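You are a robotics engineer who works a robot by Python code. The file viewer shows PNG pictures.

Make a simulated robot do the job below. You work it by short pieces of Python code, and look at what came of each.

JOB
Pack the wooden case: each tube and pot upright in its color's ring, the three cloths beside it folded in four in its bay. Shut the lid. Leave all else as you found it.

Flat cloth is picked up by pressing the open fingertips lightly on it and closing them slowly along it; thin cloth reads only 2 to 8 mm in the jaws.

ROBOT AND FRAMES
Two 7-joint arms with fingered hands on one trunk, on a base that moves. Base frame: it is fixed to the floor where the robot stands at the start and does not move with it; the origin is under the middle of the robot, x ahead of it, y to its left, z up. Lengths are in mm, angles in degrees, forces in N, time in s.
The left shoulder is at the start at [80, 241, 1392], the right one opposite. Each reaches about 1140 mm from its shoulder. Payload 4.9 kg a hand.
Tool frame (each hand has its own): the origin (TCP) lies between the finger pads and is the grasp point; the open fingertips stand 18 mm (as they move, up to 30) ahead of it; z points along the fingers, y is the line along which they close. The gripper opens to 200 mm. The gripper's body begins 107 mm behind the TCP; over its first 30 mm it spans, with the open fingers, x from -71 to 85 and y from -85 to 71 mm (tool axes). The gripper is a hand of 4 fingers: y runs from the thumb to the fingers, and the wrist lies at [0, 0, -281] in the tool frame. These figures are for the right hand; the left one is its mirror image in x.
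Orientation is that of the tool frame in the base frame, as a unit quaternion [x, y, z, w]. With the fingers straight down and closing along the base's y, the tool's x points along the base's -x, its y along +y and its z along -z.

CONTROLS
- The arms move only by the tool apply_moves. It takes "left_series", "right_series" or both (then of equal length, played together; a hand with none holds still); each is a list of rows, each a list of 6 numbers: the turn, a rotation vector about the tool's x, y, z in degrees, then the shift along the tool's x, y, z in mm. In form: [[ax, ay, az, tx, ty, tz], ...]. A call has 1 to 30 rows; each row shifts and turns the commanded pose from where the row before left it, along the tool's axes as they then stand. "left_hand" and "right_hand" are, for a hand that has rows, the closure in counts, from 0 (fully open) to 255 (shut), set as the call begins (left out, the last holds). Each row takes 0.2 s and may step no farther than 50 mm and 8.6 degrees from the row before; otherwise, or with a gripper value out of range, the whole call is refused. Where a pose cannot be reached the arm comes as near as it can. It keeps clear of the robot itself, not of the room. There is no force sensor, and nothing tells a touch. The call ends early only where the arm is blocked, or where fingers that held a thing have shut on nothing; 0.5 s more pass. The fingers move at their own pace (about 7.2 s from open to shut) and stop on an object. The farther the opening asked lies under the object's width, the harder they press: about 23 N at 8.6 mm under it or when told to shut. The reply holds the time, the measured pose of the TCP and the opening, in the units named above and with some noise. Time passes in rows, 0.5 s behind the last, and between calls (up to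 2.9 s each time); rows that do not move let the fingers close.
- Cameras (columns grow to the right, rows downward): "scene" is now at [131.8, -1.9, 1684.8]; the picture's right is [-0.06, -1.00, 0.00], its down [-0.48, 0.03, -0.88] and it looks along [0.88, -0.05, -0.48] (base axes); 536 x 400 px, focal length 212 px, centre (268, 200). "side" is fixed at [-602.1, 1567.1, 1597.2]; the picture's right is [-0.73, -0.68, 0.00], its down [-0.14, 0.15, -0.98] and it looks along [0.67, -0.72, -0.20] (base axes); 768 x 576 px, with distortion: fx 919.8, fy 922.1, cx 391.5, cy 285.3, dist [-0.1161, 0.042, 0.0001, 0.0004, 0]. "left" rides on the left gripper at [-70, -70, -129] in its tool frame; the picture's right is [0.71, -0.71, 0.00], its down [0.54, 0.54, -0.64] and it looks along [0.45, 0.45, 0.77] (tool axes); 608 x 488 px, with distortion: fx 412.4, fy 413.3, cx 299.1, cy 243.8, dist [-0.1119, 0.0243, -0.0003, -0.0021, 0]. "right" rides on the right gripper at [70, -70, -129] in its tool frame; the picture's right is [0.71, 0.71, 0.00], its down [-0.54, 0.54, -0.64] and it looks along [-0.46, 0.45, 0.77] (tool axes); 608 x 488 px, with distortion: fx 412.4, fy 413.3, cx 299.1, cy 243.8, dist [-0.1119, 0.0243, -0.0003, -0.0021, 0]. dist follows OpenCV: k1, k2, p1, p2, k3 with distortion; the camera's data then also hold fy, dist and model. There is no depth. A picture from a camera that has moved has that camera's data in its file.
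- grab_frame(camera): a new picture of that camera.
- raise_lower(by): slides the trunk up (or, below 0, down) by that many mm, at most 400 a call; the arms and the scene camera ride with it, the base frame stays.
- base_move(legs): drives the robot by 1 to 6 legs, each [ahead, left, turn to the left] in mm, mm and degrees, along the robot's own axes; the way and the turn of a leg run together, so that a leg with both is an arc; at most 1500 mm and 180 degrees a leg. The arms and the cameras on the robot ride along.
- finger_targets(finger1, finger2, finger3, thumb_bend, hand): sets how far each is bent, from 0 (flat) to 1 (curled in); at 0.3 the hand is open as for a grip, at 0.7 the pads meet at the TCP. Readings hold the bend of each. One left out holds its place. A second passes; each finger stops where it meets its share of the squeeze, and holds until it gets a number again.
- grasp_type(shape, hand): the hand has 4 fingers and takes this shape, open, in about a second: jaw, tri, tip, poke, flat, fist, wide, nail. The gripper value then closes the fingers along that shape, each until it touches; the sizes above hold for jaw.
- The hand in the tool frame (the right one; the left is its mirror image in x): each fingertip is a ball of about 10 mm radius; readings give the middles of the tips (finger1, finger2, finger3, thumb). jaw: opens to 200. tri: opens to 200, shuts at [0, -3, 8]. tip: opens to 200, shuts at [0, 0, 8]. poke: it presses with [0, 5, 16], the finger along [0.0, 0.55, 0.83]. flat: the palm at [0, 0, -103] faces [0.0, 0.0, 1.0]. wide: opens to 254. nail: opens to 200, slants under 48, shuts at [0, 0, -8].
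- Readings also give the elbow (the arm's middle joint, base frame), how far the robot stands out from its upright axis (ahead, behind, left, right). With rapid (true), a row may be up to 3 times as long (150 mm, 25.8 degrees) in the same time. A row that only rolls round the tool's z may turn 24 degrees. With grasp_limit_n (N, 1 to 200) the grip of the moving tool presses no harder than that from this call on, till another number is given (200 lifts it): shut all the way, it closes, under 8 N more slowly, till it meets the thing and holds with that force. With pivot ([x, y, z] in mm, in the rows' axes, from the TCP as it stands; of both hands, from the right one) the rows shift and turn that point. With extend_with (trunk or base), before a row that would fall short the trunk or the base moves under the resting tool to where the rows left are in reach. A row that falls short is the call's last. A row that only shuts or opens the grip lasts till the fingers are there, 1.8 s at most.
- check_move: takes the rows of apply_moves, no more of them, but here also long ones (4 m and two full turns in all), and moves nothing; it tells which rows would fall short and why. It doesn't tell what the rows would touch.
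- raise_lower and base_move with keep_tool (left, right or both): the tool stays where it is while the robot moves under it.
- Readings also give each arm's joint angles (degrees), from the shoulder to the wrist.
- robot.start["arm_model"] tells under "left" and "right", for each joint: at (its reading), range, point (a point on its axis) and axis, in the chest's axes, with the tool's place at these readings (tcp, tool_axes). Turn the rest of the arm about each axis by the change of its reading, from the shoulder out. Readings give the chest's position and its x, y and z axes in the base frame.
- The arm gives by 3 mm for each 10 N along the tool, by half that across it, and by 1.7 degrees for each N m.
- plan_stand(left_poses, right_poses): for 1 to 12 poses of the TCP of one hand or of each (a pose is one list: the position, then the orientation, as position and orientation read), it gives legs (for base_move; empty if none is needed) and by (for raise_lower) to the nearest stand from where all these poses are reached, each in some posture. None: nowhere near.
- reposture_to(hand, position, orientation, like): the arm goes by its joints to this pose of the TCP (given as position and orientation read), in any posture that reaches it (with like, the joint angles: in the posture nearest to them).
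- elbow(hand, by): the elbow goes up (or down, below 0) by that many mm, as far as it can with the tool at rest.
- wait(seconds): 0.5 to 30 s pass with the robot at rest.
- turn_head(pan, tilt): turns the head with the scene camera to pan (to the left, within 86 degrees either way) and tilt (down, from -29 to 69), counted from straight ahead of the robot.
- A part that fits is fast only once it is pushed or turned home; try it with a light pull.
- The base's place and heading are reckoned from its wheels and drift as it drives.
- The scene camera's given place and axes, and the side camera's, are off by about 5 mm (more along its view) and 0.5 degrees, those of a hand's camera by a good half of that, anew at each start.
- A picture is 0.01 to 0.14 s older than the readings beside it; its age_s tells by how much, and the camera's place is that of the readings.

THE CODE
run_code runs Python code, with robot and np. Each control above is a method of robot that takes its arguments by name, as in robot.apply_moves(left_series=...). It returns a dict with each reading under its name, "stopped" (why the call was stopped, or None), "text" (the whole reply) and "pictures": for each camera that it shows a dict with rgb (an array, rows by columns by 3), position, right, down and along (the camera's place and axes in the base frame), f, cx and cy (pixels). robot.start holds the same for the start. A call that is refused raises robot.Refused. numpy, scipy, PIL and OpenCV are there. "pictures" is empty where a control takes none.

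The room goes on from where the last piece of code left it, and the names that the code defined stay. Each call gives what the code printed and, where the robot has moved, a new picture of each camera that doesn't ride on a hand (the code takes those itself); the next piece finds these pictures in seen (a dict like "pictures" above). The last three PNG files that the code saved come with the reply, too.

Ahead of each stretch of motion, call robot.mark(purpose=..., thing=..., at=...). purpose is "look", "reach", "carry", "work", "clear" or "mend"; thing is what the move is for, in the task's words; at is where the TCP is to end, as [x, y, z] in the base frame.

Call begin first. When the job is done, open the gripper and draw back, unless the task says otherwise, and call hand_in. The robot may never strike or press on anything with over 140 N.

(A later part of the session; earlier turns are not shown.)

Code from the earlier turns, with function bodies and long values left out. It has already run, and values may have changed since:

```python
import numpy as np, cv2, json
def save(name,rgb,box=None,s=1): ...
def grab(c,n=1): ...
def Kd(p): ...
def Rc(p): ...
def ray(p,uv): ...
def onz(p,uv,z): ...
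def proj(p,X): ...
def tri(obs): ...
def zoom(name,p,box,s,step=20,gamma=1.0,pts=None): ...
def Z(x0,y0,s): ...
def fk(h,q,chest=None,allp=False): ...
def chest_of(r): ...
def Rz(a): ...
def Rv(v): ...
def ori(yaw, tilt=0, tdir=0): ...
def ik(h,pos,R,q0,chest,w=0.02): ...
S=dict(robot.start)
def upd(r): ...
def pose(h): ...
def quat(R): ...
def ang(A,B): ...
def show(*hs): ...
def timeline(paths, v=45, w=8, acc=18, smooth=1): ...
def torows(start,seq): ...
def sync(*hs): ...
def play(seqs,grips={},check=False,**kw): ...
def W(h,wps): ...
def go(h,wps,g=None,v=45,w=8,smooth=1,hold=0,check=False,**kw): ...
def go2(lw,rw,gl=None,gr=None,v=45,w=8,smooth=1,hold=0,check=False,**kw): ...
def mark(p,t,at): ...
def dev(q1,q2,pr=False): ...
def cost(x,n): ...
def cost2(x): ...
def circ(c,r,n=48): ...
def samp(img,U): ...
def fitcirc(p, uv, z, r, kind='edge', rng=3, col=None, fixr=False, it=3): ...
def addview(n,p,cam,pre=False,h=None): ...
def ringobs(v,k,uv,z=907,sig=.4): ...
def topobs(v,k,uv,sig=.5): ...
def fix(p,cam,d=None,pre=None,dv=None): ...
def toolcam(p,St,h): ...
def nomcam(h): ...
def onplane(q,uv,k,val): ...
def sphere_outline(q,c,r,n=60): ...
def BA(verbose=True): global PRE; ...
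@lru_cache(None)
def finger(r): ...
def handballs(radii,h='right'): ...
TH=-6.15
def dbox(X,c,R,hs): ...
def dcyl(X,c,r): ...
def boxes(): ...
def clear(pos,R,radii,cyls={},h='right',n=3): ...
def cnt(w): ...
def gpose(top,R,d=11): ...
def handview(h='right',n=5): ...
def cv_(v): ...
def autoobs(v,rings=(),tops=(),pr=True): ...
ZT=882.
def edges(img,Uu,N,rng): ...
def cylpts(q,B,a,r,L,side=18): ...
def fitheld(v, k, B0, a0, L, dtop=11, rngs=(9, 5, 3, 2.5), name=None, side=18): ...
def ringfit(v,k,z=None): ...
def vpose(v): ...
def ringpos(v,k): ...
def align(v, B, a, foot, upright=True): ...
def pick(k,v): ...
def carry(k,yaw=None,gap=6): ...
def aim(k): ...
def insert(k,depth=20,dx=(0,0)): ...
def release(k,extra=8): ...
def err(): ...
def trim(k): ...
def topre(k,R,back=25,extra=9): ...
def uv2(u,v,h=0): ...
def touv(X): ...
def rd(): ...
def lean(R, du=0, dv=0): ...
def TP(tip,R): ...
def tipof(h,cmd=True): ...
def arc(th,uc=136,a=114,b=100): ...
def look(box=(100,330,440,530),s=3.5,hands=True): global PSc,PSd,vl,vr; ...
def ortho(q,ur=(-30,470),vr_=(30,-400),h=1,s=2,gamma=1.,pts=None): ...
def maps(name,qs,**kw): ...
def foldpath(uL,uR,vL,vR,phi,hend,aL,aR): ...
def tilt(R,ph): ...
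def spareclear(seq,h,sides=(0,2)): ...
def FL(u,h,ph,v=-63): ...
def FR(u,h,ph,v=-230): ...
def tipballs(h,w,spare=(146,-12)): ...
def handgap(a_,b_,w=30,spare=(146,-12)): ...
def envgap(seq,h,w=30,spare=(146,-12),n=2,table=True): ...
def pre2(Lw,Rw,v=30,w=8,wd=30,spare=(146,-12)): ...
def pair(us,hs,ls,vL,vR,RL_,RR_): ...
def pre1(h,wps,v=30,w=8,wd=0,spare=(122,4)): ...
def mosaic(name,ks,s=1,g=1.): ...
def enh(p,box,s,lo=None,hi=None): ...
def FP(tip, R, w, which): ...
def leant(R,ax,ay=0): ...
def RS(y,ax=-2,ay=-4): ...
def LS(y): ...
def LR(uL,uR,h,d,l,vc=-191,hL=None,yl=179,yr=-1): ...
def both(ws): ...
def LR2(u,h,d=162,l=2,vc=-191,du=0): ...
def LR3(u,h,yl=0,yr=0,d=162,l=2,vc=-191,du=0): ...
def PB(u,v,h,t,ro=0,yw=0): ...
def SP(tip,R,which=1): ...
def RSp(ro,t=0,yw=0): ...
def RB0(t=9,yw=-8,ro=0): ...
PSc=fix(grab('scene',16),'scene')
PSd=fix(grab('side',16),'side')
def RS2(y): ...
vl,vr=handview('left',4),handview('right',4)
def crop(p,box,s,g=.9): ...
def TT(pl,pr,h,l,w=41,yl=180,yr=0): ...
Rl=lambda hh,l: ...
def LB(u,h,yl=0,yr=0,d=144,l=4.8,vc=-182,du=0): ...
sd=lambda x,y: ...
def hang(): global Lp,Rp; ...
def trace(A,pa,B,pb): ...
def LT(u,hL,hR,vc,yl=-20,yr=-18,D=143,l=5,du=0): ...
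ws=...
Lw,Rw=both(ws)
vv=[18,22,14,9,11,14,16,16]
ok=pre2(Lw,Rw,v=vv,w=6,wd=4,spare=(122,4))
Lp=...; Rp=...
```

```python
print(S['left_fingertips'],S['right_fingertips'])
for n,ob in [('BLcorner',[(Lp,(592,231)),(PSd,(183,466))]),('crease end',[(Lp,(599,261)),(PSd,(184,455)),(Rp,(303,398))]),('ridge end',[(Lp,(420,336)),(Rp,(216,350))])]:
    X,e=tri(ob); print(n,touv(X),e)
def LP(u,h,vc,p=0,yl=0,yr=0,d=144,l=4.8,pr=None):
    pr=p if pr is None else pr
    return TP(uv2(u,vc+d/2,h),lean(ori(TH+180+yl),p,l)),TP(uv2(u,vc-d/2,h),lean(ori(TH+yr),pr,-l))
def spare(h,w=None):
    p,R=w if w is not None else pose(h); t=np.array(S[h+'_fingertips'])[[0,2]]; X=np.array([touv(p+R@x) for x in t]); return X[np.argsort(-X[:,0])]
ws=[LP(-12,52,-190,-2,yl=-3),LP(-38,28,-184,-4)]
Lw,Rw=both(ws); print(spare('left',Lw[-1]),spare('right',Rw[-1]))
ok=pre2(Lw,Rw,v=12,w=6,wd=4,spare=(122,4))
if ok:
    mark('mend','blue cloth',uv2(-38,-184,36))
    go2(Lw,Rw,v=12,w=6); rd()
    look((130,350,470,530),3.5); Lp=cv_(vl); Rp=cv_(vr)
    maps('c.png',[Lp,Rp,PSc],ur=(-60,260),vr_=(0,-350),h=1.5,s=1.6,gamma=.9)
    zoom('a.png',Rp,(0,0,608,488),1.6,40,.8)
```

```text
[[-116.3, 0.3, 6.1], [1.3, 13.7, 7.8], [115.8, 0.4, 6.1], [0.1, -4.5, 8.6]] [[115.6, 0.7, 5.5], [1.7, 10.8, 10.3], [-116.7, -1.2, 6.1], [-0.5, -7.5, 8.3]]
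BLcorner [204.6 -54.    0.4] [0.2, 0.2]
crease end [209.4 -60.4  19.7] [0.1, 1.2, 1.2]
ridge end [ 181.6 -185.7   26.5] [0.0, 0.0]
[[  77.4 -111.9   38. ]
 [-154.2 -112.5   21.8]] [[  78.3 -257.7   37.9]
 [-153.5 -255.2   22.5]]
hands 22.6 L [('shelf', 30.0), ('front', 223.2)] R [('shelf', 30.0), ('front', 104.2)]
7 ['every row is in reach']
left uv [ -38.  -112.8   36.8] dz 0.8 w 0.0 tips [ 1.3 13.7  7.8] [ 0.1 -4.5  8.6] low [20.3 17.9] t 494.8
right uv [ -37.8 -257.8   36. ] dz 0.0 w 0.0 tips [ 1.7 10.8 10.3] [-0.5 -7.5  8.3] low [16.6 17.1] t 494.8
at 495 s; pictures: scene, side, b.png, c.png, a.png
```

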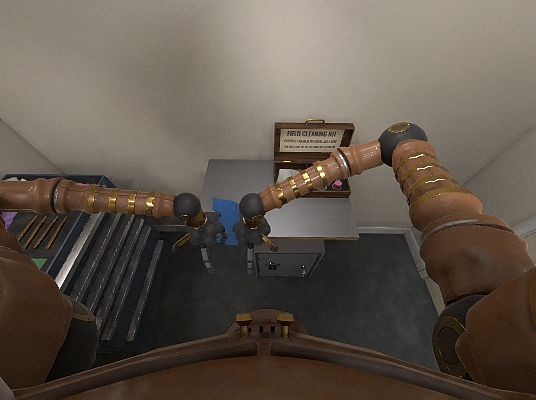

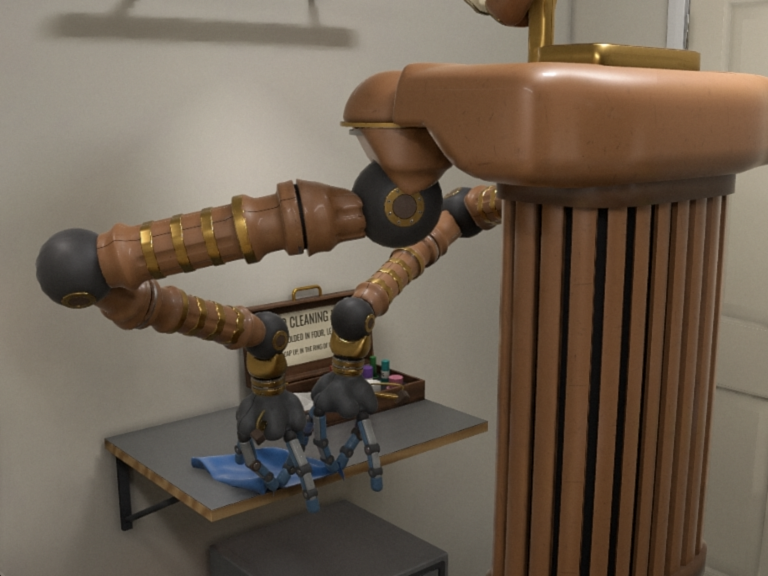

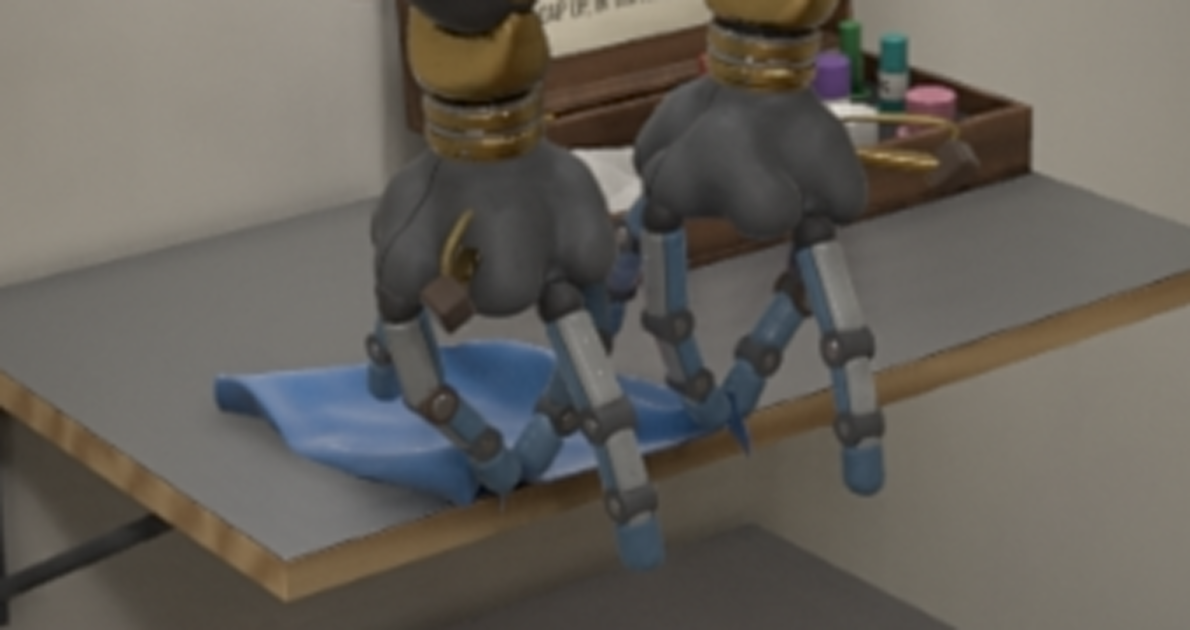

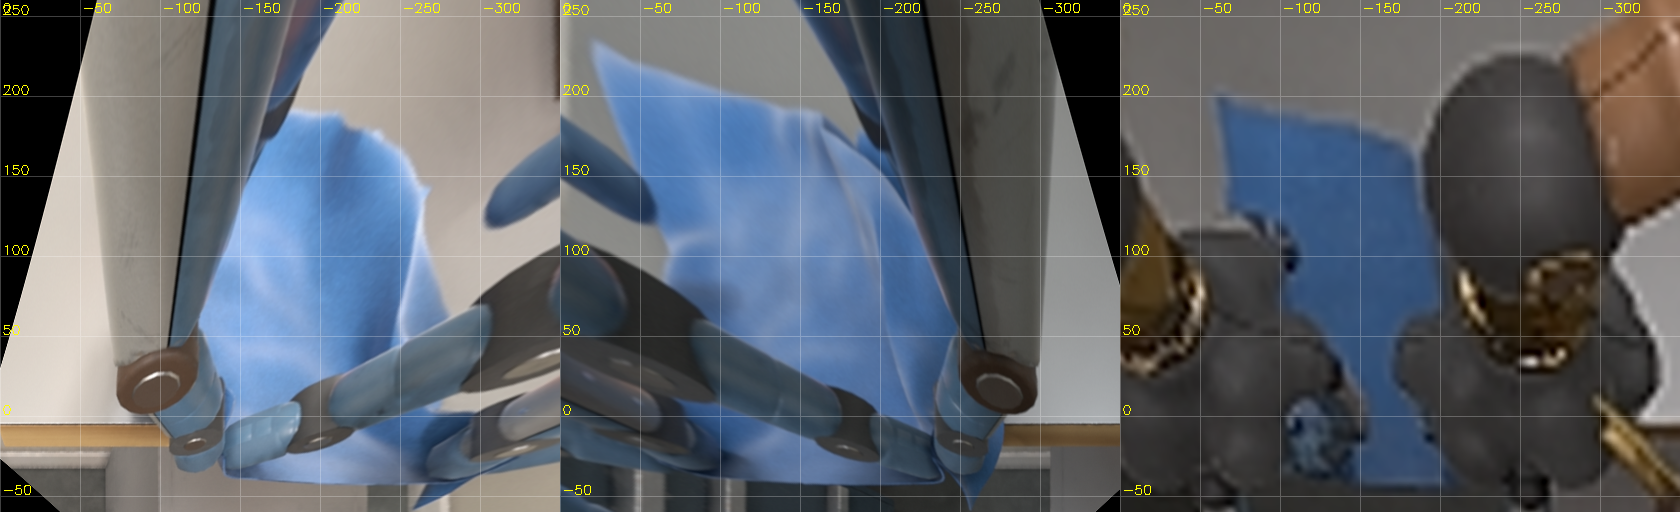

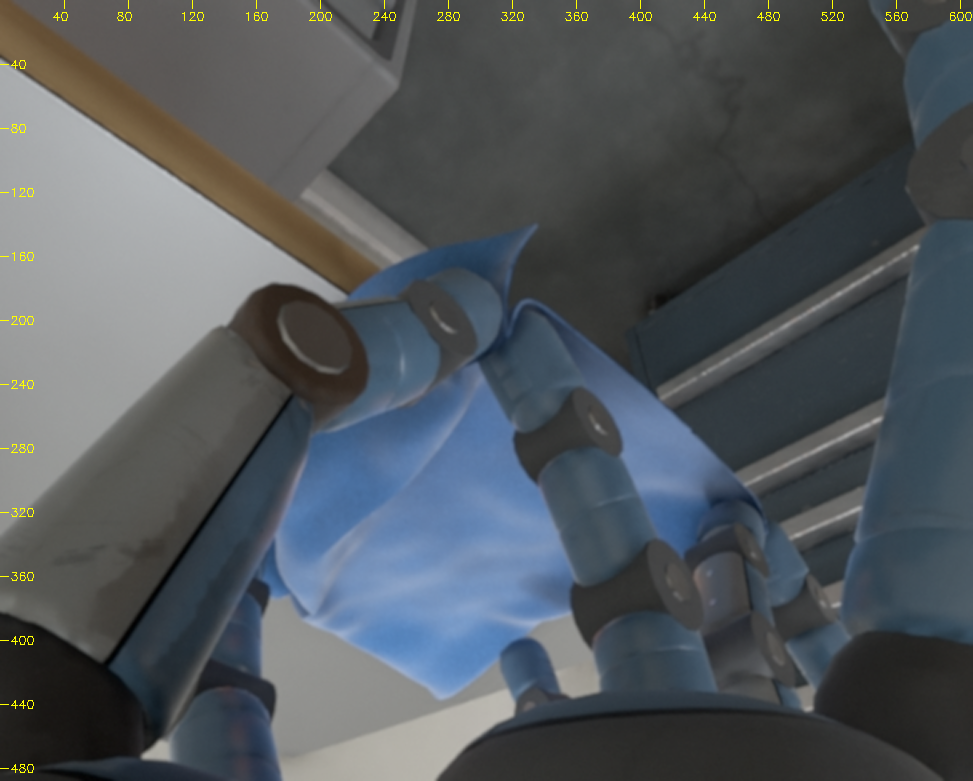

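```python
def pitch_for(h,hs,hand='left',y=0):
    best=min(np.arange(-5,25,.1),key=lambda p:abs(spare(hand,LP(0,h,-184,p,yl=y,yr=y)[0 if hand=='left' else 1])[0][2]-hs)); return best
p1=pitch_for(26,8.6); print(p1)
ws=[LP(-38,26,-184,p1,pr=-4),LP(-25,26,-125,p1,pr=-4),LP(42,26,-85,p1,pr=-4)]
Lw,Rw=both(ws); print(spare('left',Lw[-1]),spare('right',Rw[-1]))
ok=pre2(Lw,Rw,v=[8,12,12],w=3.5,wd=4,spare=(116,6))
if ok:
    mark('mend','blue cloth',uv2(42,-85,34))
    go2(Lw[:1],Rw[:1],v=8,w=3.5); print(spare('left'))
    go2(Lw[1:],Rw[1:],v=12,w=3.5); rd(); print(spare('left'))
    look((80,350,420,550),3.5); Lp=cv_(vl); Rp=cv_(vr)
    maps('c.png',[Lp,Rp,PSc],ur=(0,320),vr_=(60,-290),h=1.5,s=1.6,gamma=.9)
```

```text
9.599999999999948
[[156.5 -14.1   8.6]
 [-72.4 -12.3  47.3]] [[ 158.3 -158.7   35.9]
 [ -73.5 -156.2   20.5]]
hands 22.7 L [('shelf', -1.9), ('front', 260.3)] R [('shelf', 16.0), ('left', 147.1)]
17 ['every row is in reach']
[[  77.1 -114.3    8.9]
 [-151.7 -113.1   48.1]]
left uv [ 43.6 -12.9  34.3] dz 0.4 w 0.0 tips [ 1.3 13.7  7.8] [ 0.1 -4.5  8.6] low [17.6 15.5] t 499.2
right uv [  41.5 -158.2   34. ] dz 0.0 w 0.0 tips [ 1.7 10.8 10.3] [-0.5 -7.5  8.3] low [14.6 15.1] t 499.2
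[[156.7 -14.3   8.5]
 [-72.  -13.2  48.2]]
at 499 s; pictures: scene, side, b.png, a.png, c.png
```

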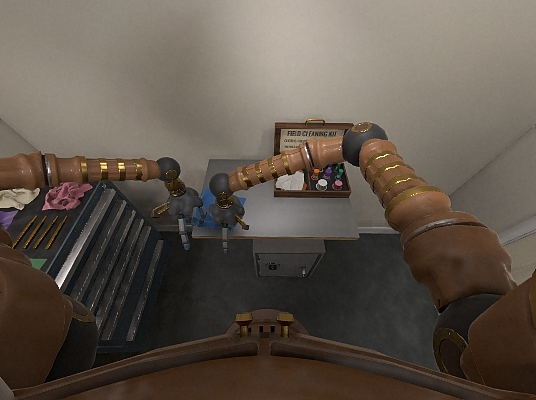

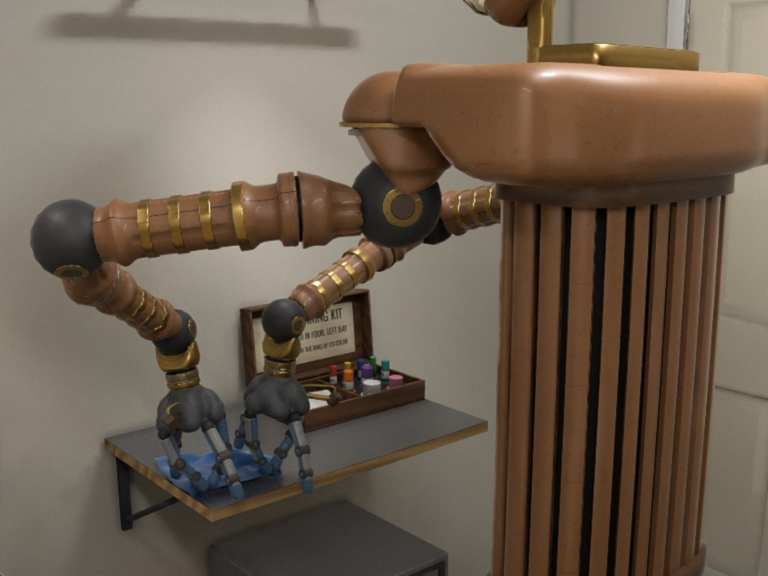

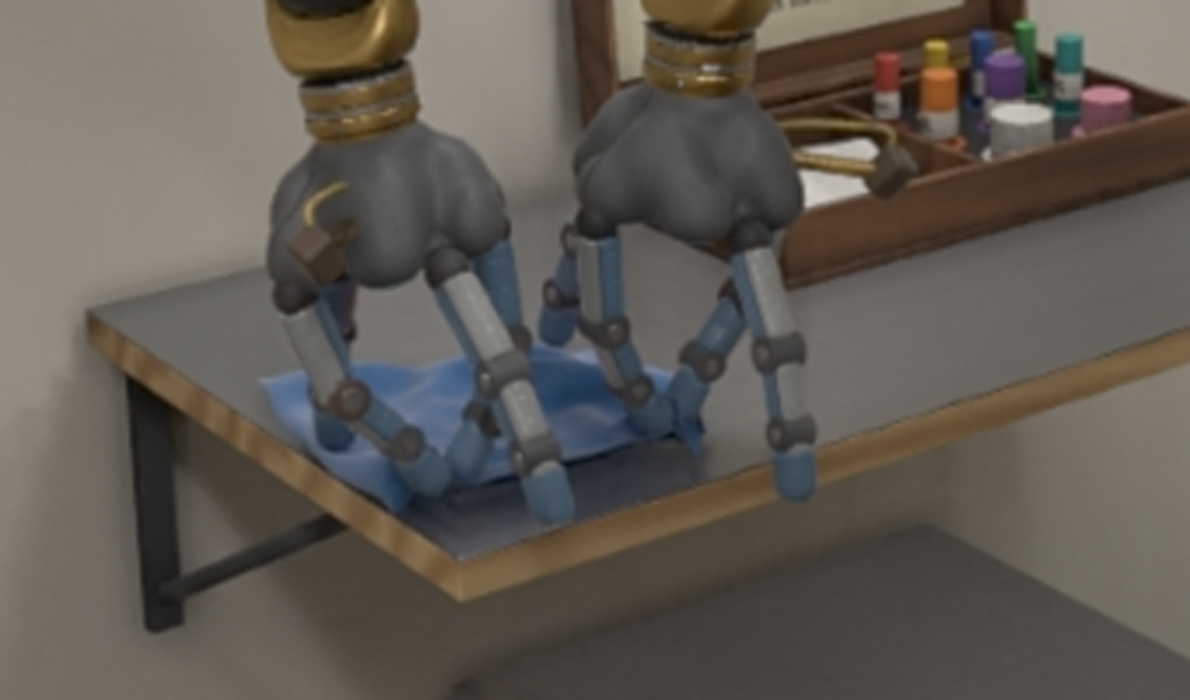

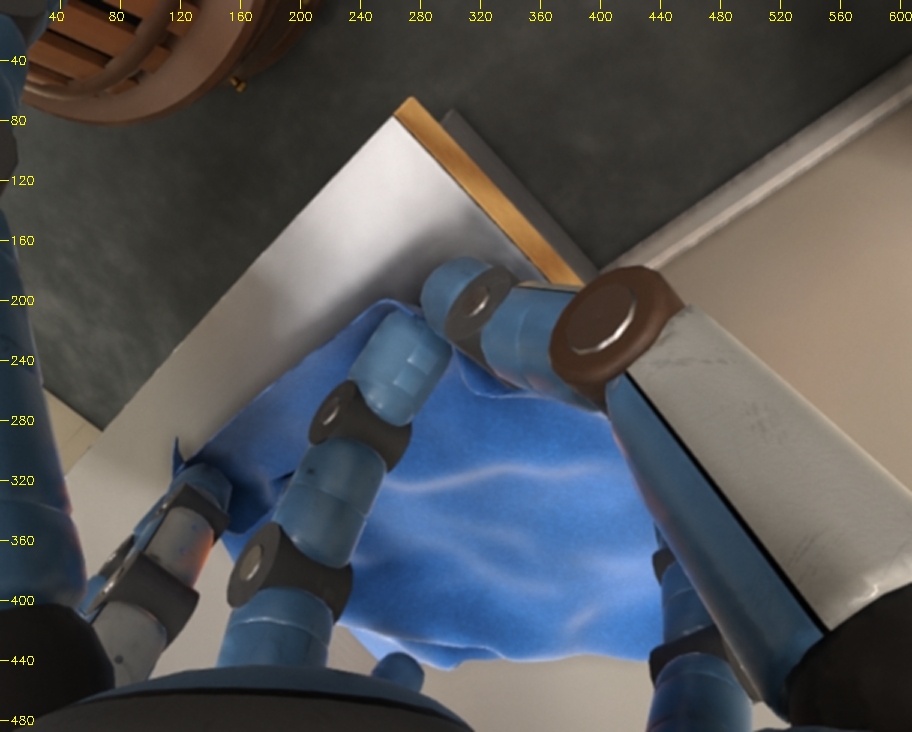

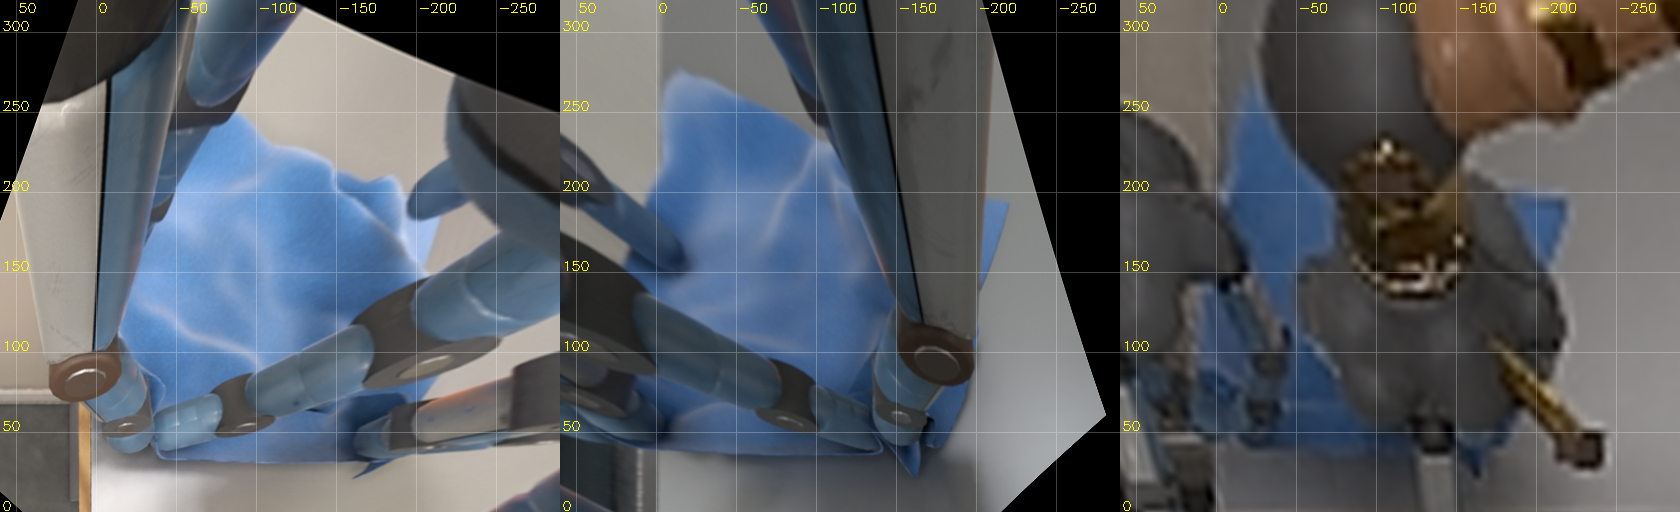

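```python
zoom('a.png',Rp,(0,0,608,488),2,40,.8)
zoom('b.png',PSd,(140,435,260,510),10,10,.7)
zoom('c.png',PSc,(185,175,265,240),12,10,.7)
print(S['left_fingertips'])
```

```text
[[-116.3, 0.3, 6.1], [1.3, 13.7, 7.8], [115.8, 0.4, 6.1], [0.1, -4.5, 8.6]]
at 499 s; pictures: a.png, b.png, c.png
```

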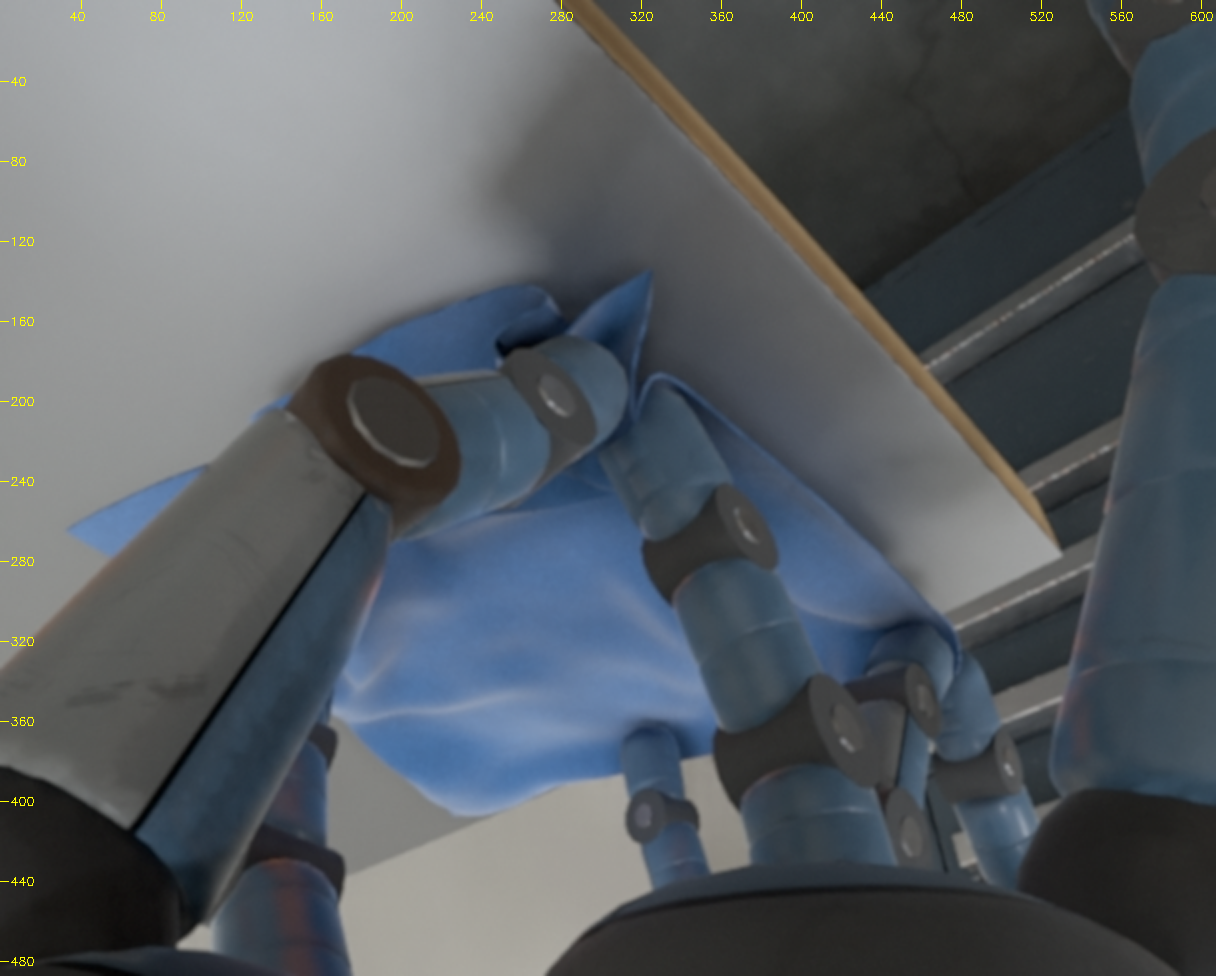

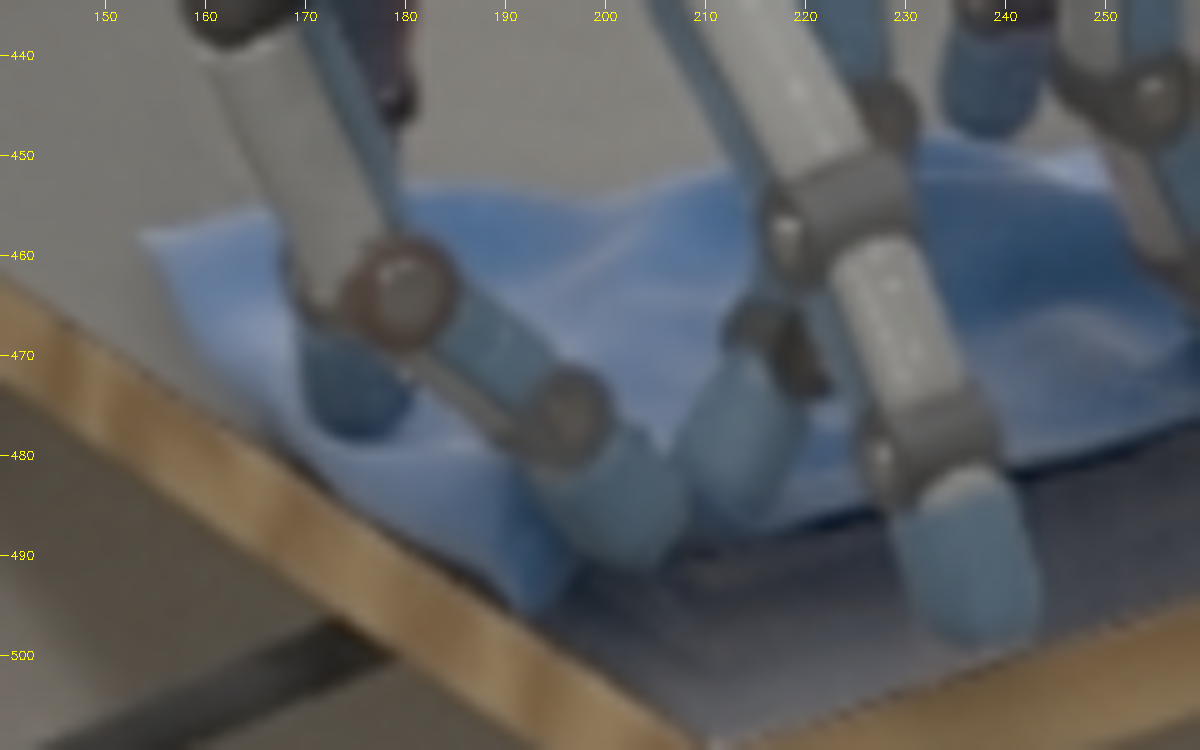

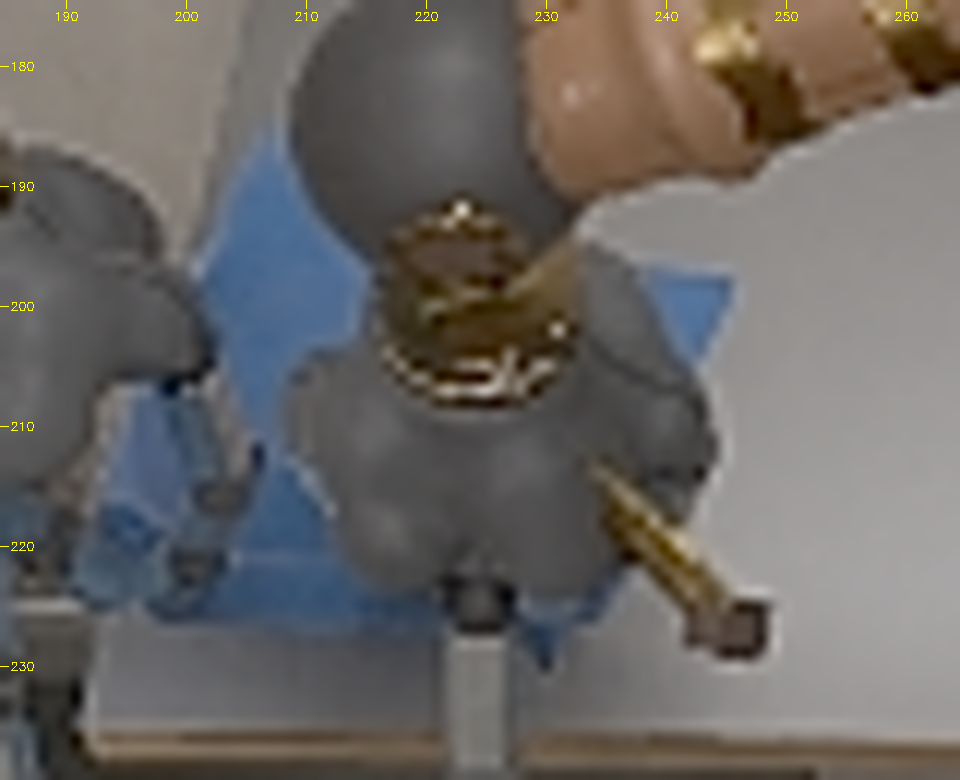

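```python
mark('mend','blue cloth',uv2(-25,-160,34))
go('left',[LP(42,27,-83,6)[0]],g=cnt(20),v=8,w=2,hold=2)
Lw=[TP(uv2(45,10,50),lean(ori(TH+180),0,6)),TP(uv2(70,30,75),lean(ori(TH+180),0,6)),TP(uv2(110,30,80),lean(ori(TH+180),0,6))]
Rw=[TP(uv2(35,-158,26),lean(ori(TH-2),-4,-4)),TP(uv2(5,-159,26),lean(ori(TH-6),-3,-2)),TP(uv2(-28,-160,26),lean(ori(TH-9),-2,0))]
ok=pre2(Lw,Rw,v=14,w=4,wd=14,spare=(134,-4))
if ok:
    go2(Lw,Rw,v=14,w=4); rd(); print(spare('right'))
    look((80,350,420,550),3.5); Lp=cv_(vl); Rp=cv_(vr)
    maps('c.png',[Lp,Rp,PSc],ur=(-50,320),vr_=(60,-290),h=1.5,s=1.6,gamma=.9,pts=[spare('right')[0]])
```

```text
hands 21.1 L [('shelf', 21.8), ('wall', 206.7)] R [('shelf', 15.6), ('left', 179.9)]
10 ['every row is in reach']
left uv [110.1  30.3  88.2] dz 0.2 w 20.0 tips [ 0.  20.5  8. ] [  0.3 -20.1   7.9] low [72.3 68.3] t 502.8
right uv [ -27.4 -160.6   34.4] dz 0.4 w 0.0 tips [ 1.7 10.8 10.3] [-0.5 -7.5  8.3] low [14.1 16.1] t 502.8
[[  87.9 -179.6   32.5]
 [-141.2 -142.2   24.8]]
at 503 s; pictures: scene, side, b.png, a.png, c.png
```

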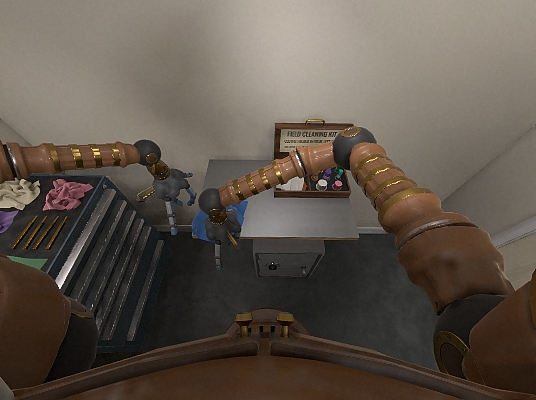

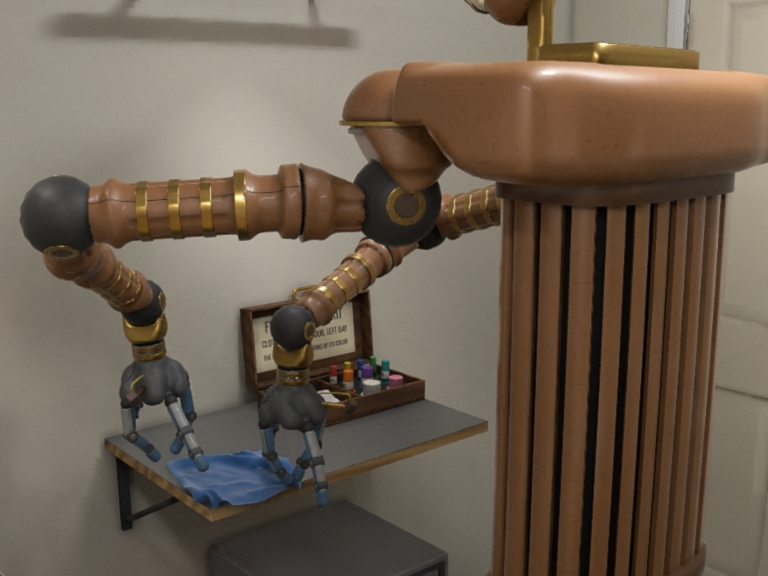

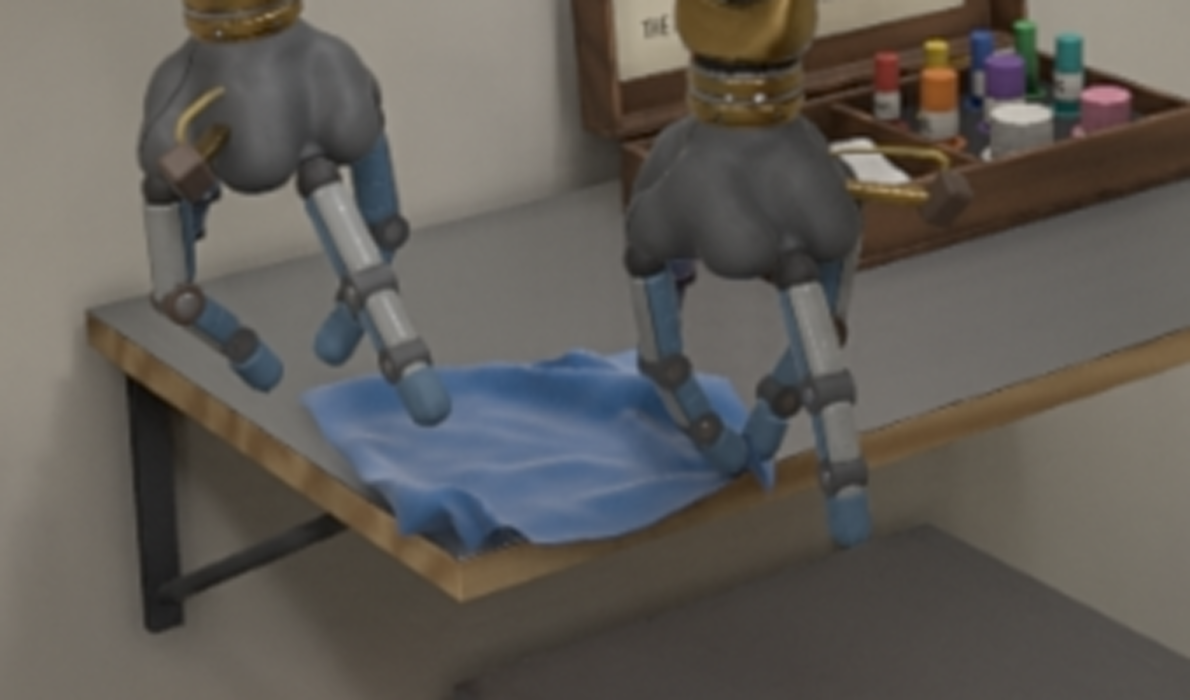

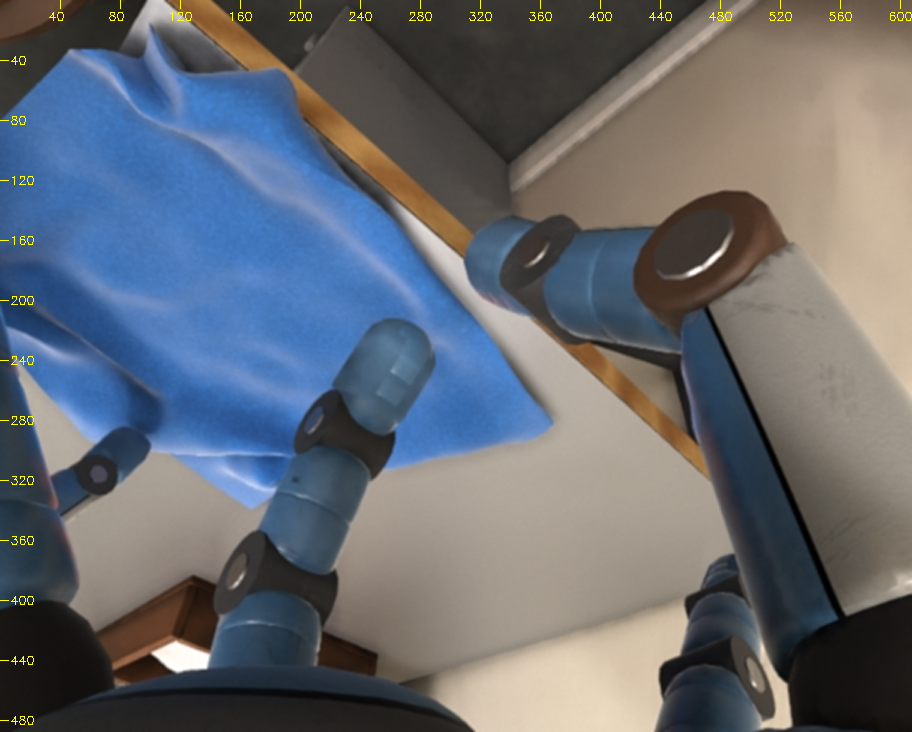

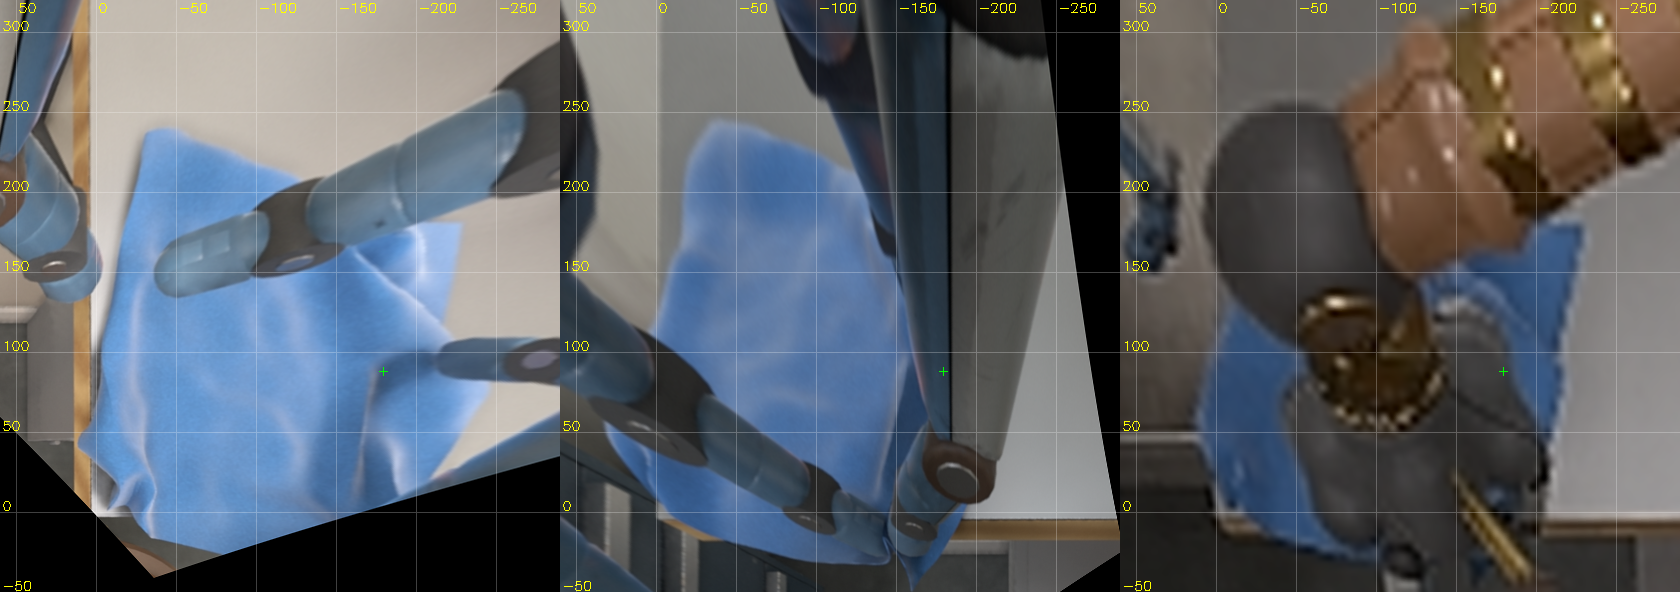

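```python
def RP(u,v,h,p,y,l=0): return TP(uv2(u,v,h),lean(ori(TH+y),p,-l))
p1=min(np.arange(0,25,.1),key=lambda p:abs(spare('right',RP(0,-160,26,p,-19))[0][2]-8.2)); print(p1)
Rw=[RP(-28,-160,26,3,-19),RP(-28,-160,26,p1,-19),RP(-22,-200,26,p1,-19),RP(-5,-258,26,p1,-19)]
print([spare('right',w)[0] for w in Rw])
ok,e=pre1('right',Rw,v=10,w=4,wd=4,spare=(116,6))
if ok:
    mark('mend','blue cloth',Rw[-1][0])
    go('right',Rw,v=[10,6,10,10],w=3.5); rd(); print(spare('right'))
    look((80,350,420,550),3.5); Lp=cv_(vl); Rp=cv_(vr)
    maps('c.png',[Lp,Rp,PSc],ur=(-50,320),vr_=(20,-330),h=1.5,s=1.6,gamma=.9,pts=[spare('right')[0]])
```

```text
10.3
[array([  81.9, -199.1,   22.1]), array([  80.5, -199.1,    8.2]), array([  86.5, -239.1,    8.2]), array([ 103.5, -297.1,    8.2])]
16 hands 100.1 [('shelf', -2.1), ('front', 103.8), ('left', 103.8)] ['every row is in reach']
left uv [110.   30.7  88.1] dz 0.1 w 20.0 tips [ 0.  20.5  8. ] [  0.3 -20.1   7.9] low [72.2 68.2] t 506.8
right uv [  -3.1 -258.9   34.1] dz 0.2 w 0.0 tips [ 1.7 10.8 10.3] [-0.5 -7.5  8.3] low [13.6 16.3] t 506.8
[[ 104.1 -297.7    8.2]
 [-111.5 -221.    48.4]]
at 507 s; pictures: scene, side, b.png, a.png, c.png
```

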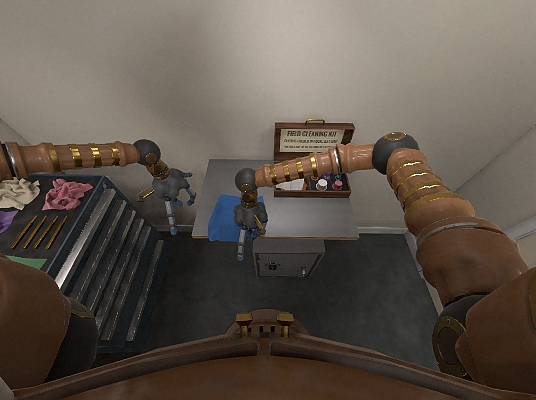

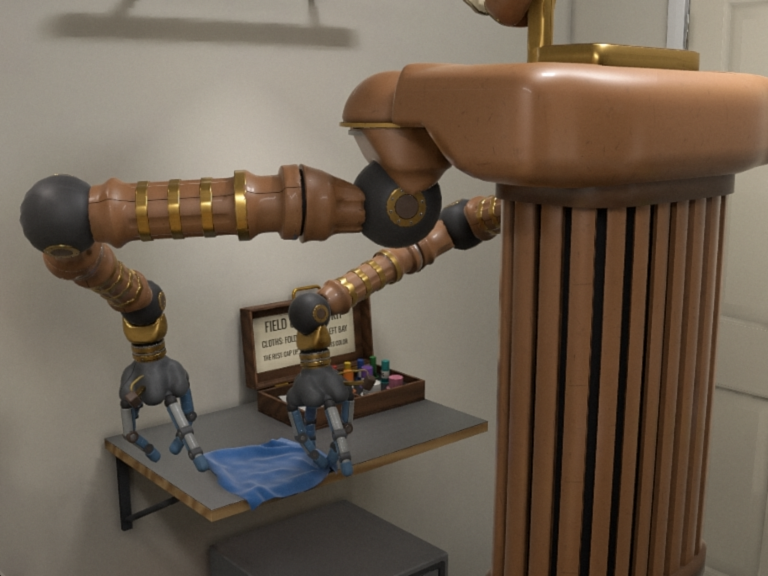

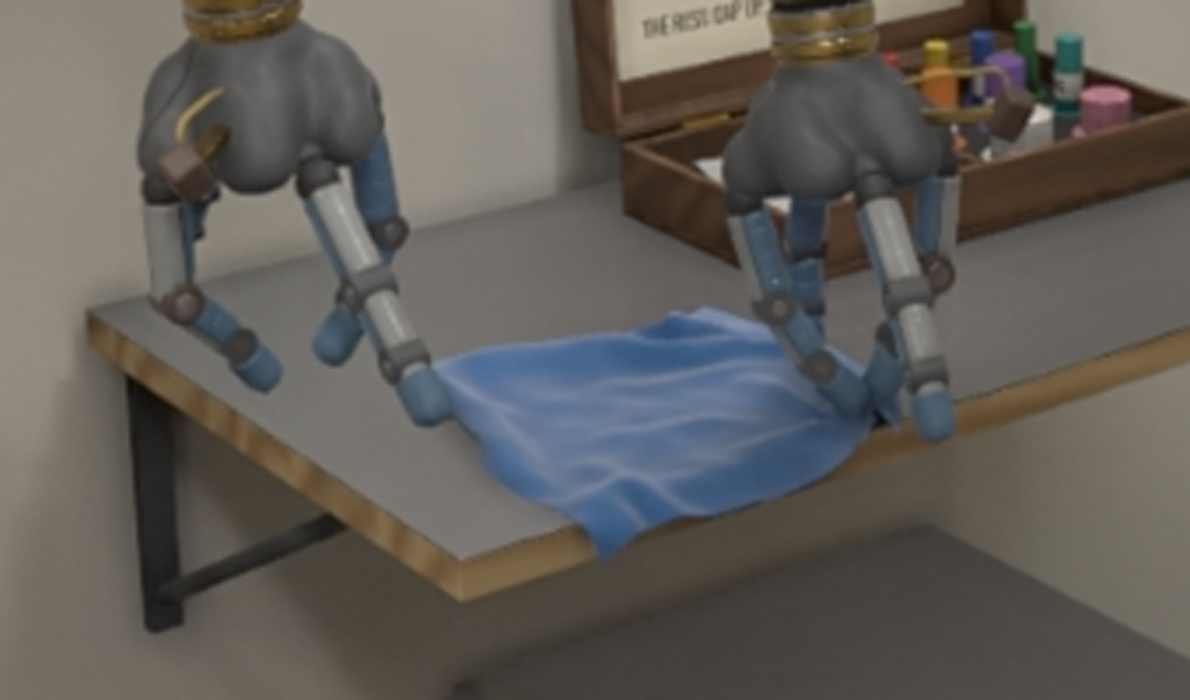

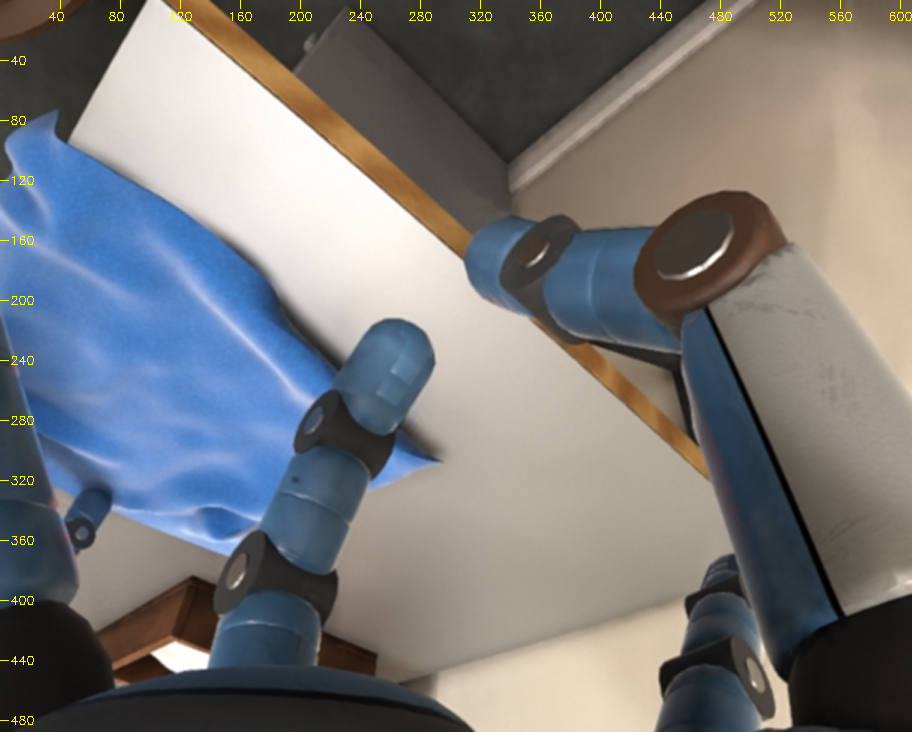

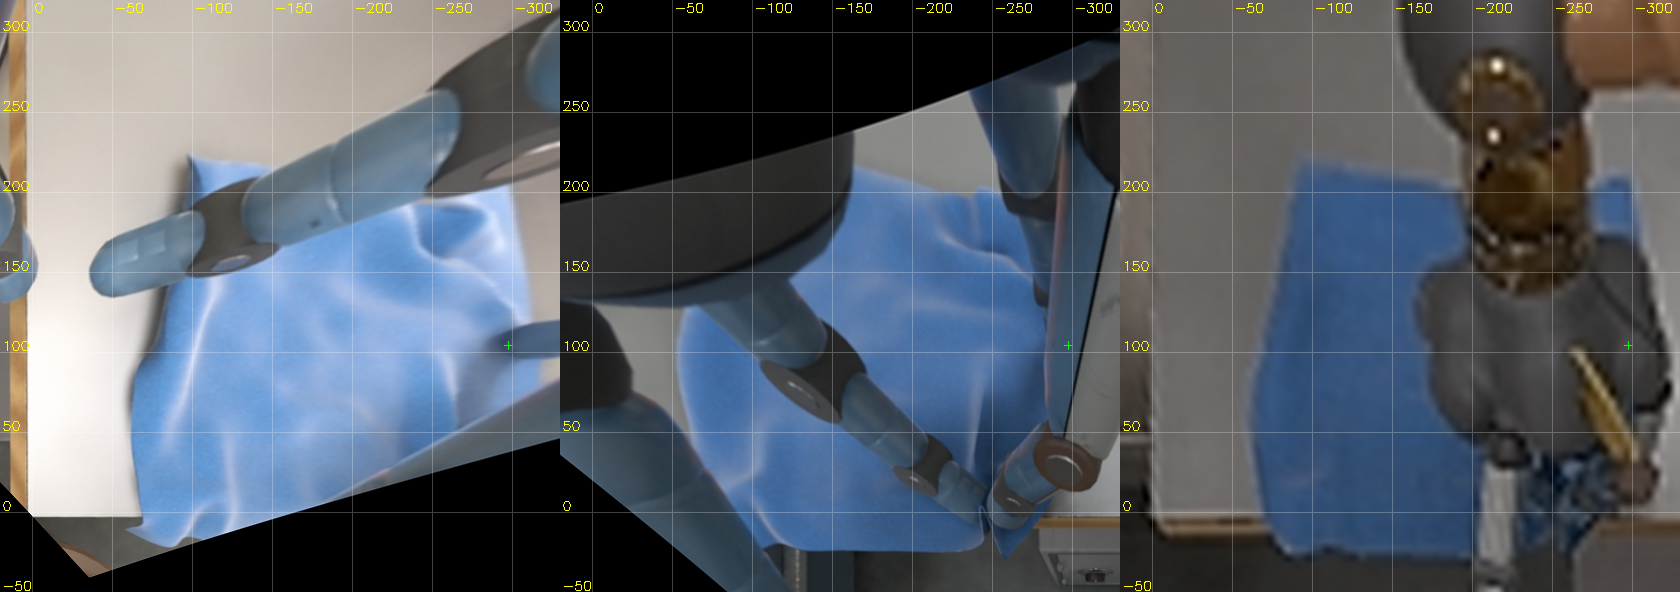

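```python
zoom('a.png',Lp,(60,100,320,360),4,20,1.0)
zoom('b.png',PSd,(190,430,330,515),9,10,.7)
zoom('c.png',Rp,(0,0,608,488),1.7,40,.8)
```

```text
at 507 s; pictures: a.png, b.png, c.png
```

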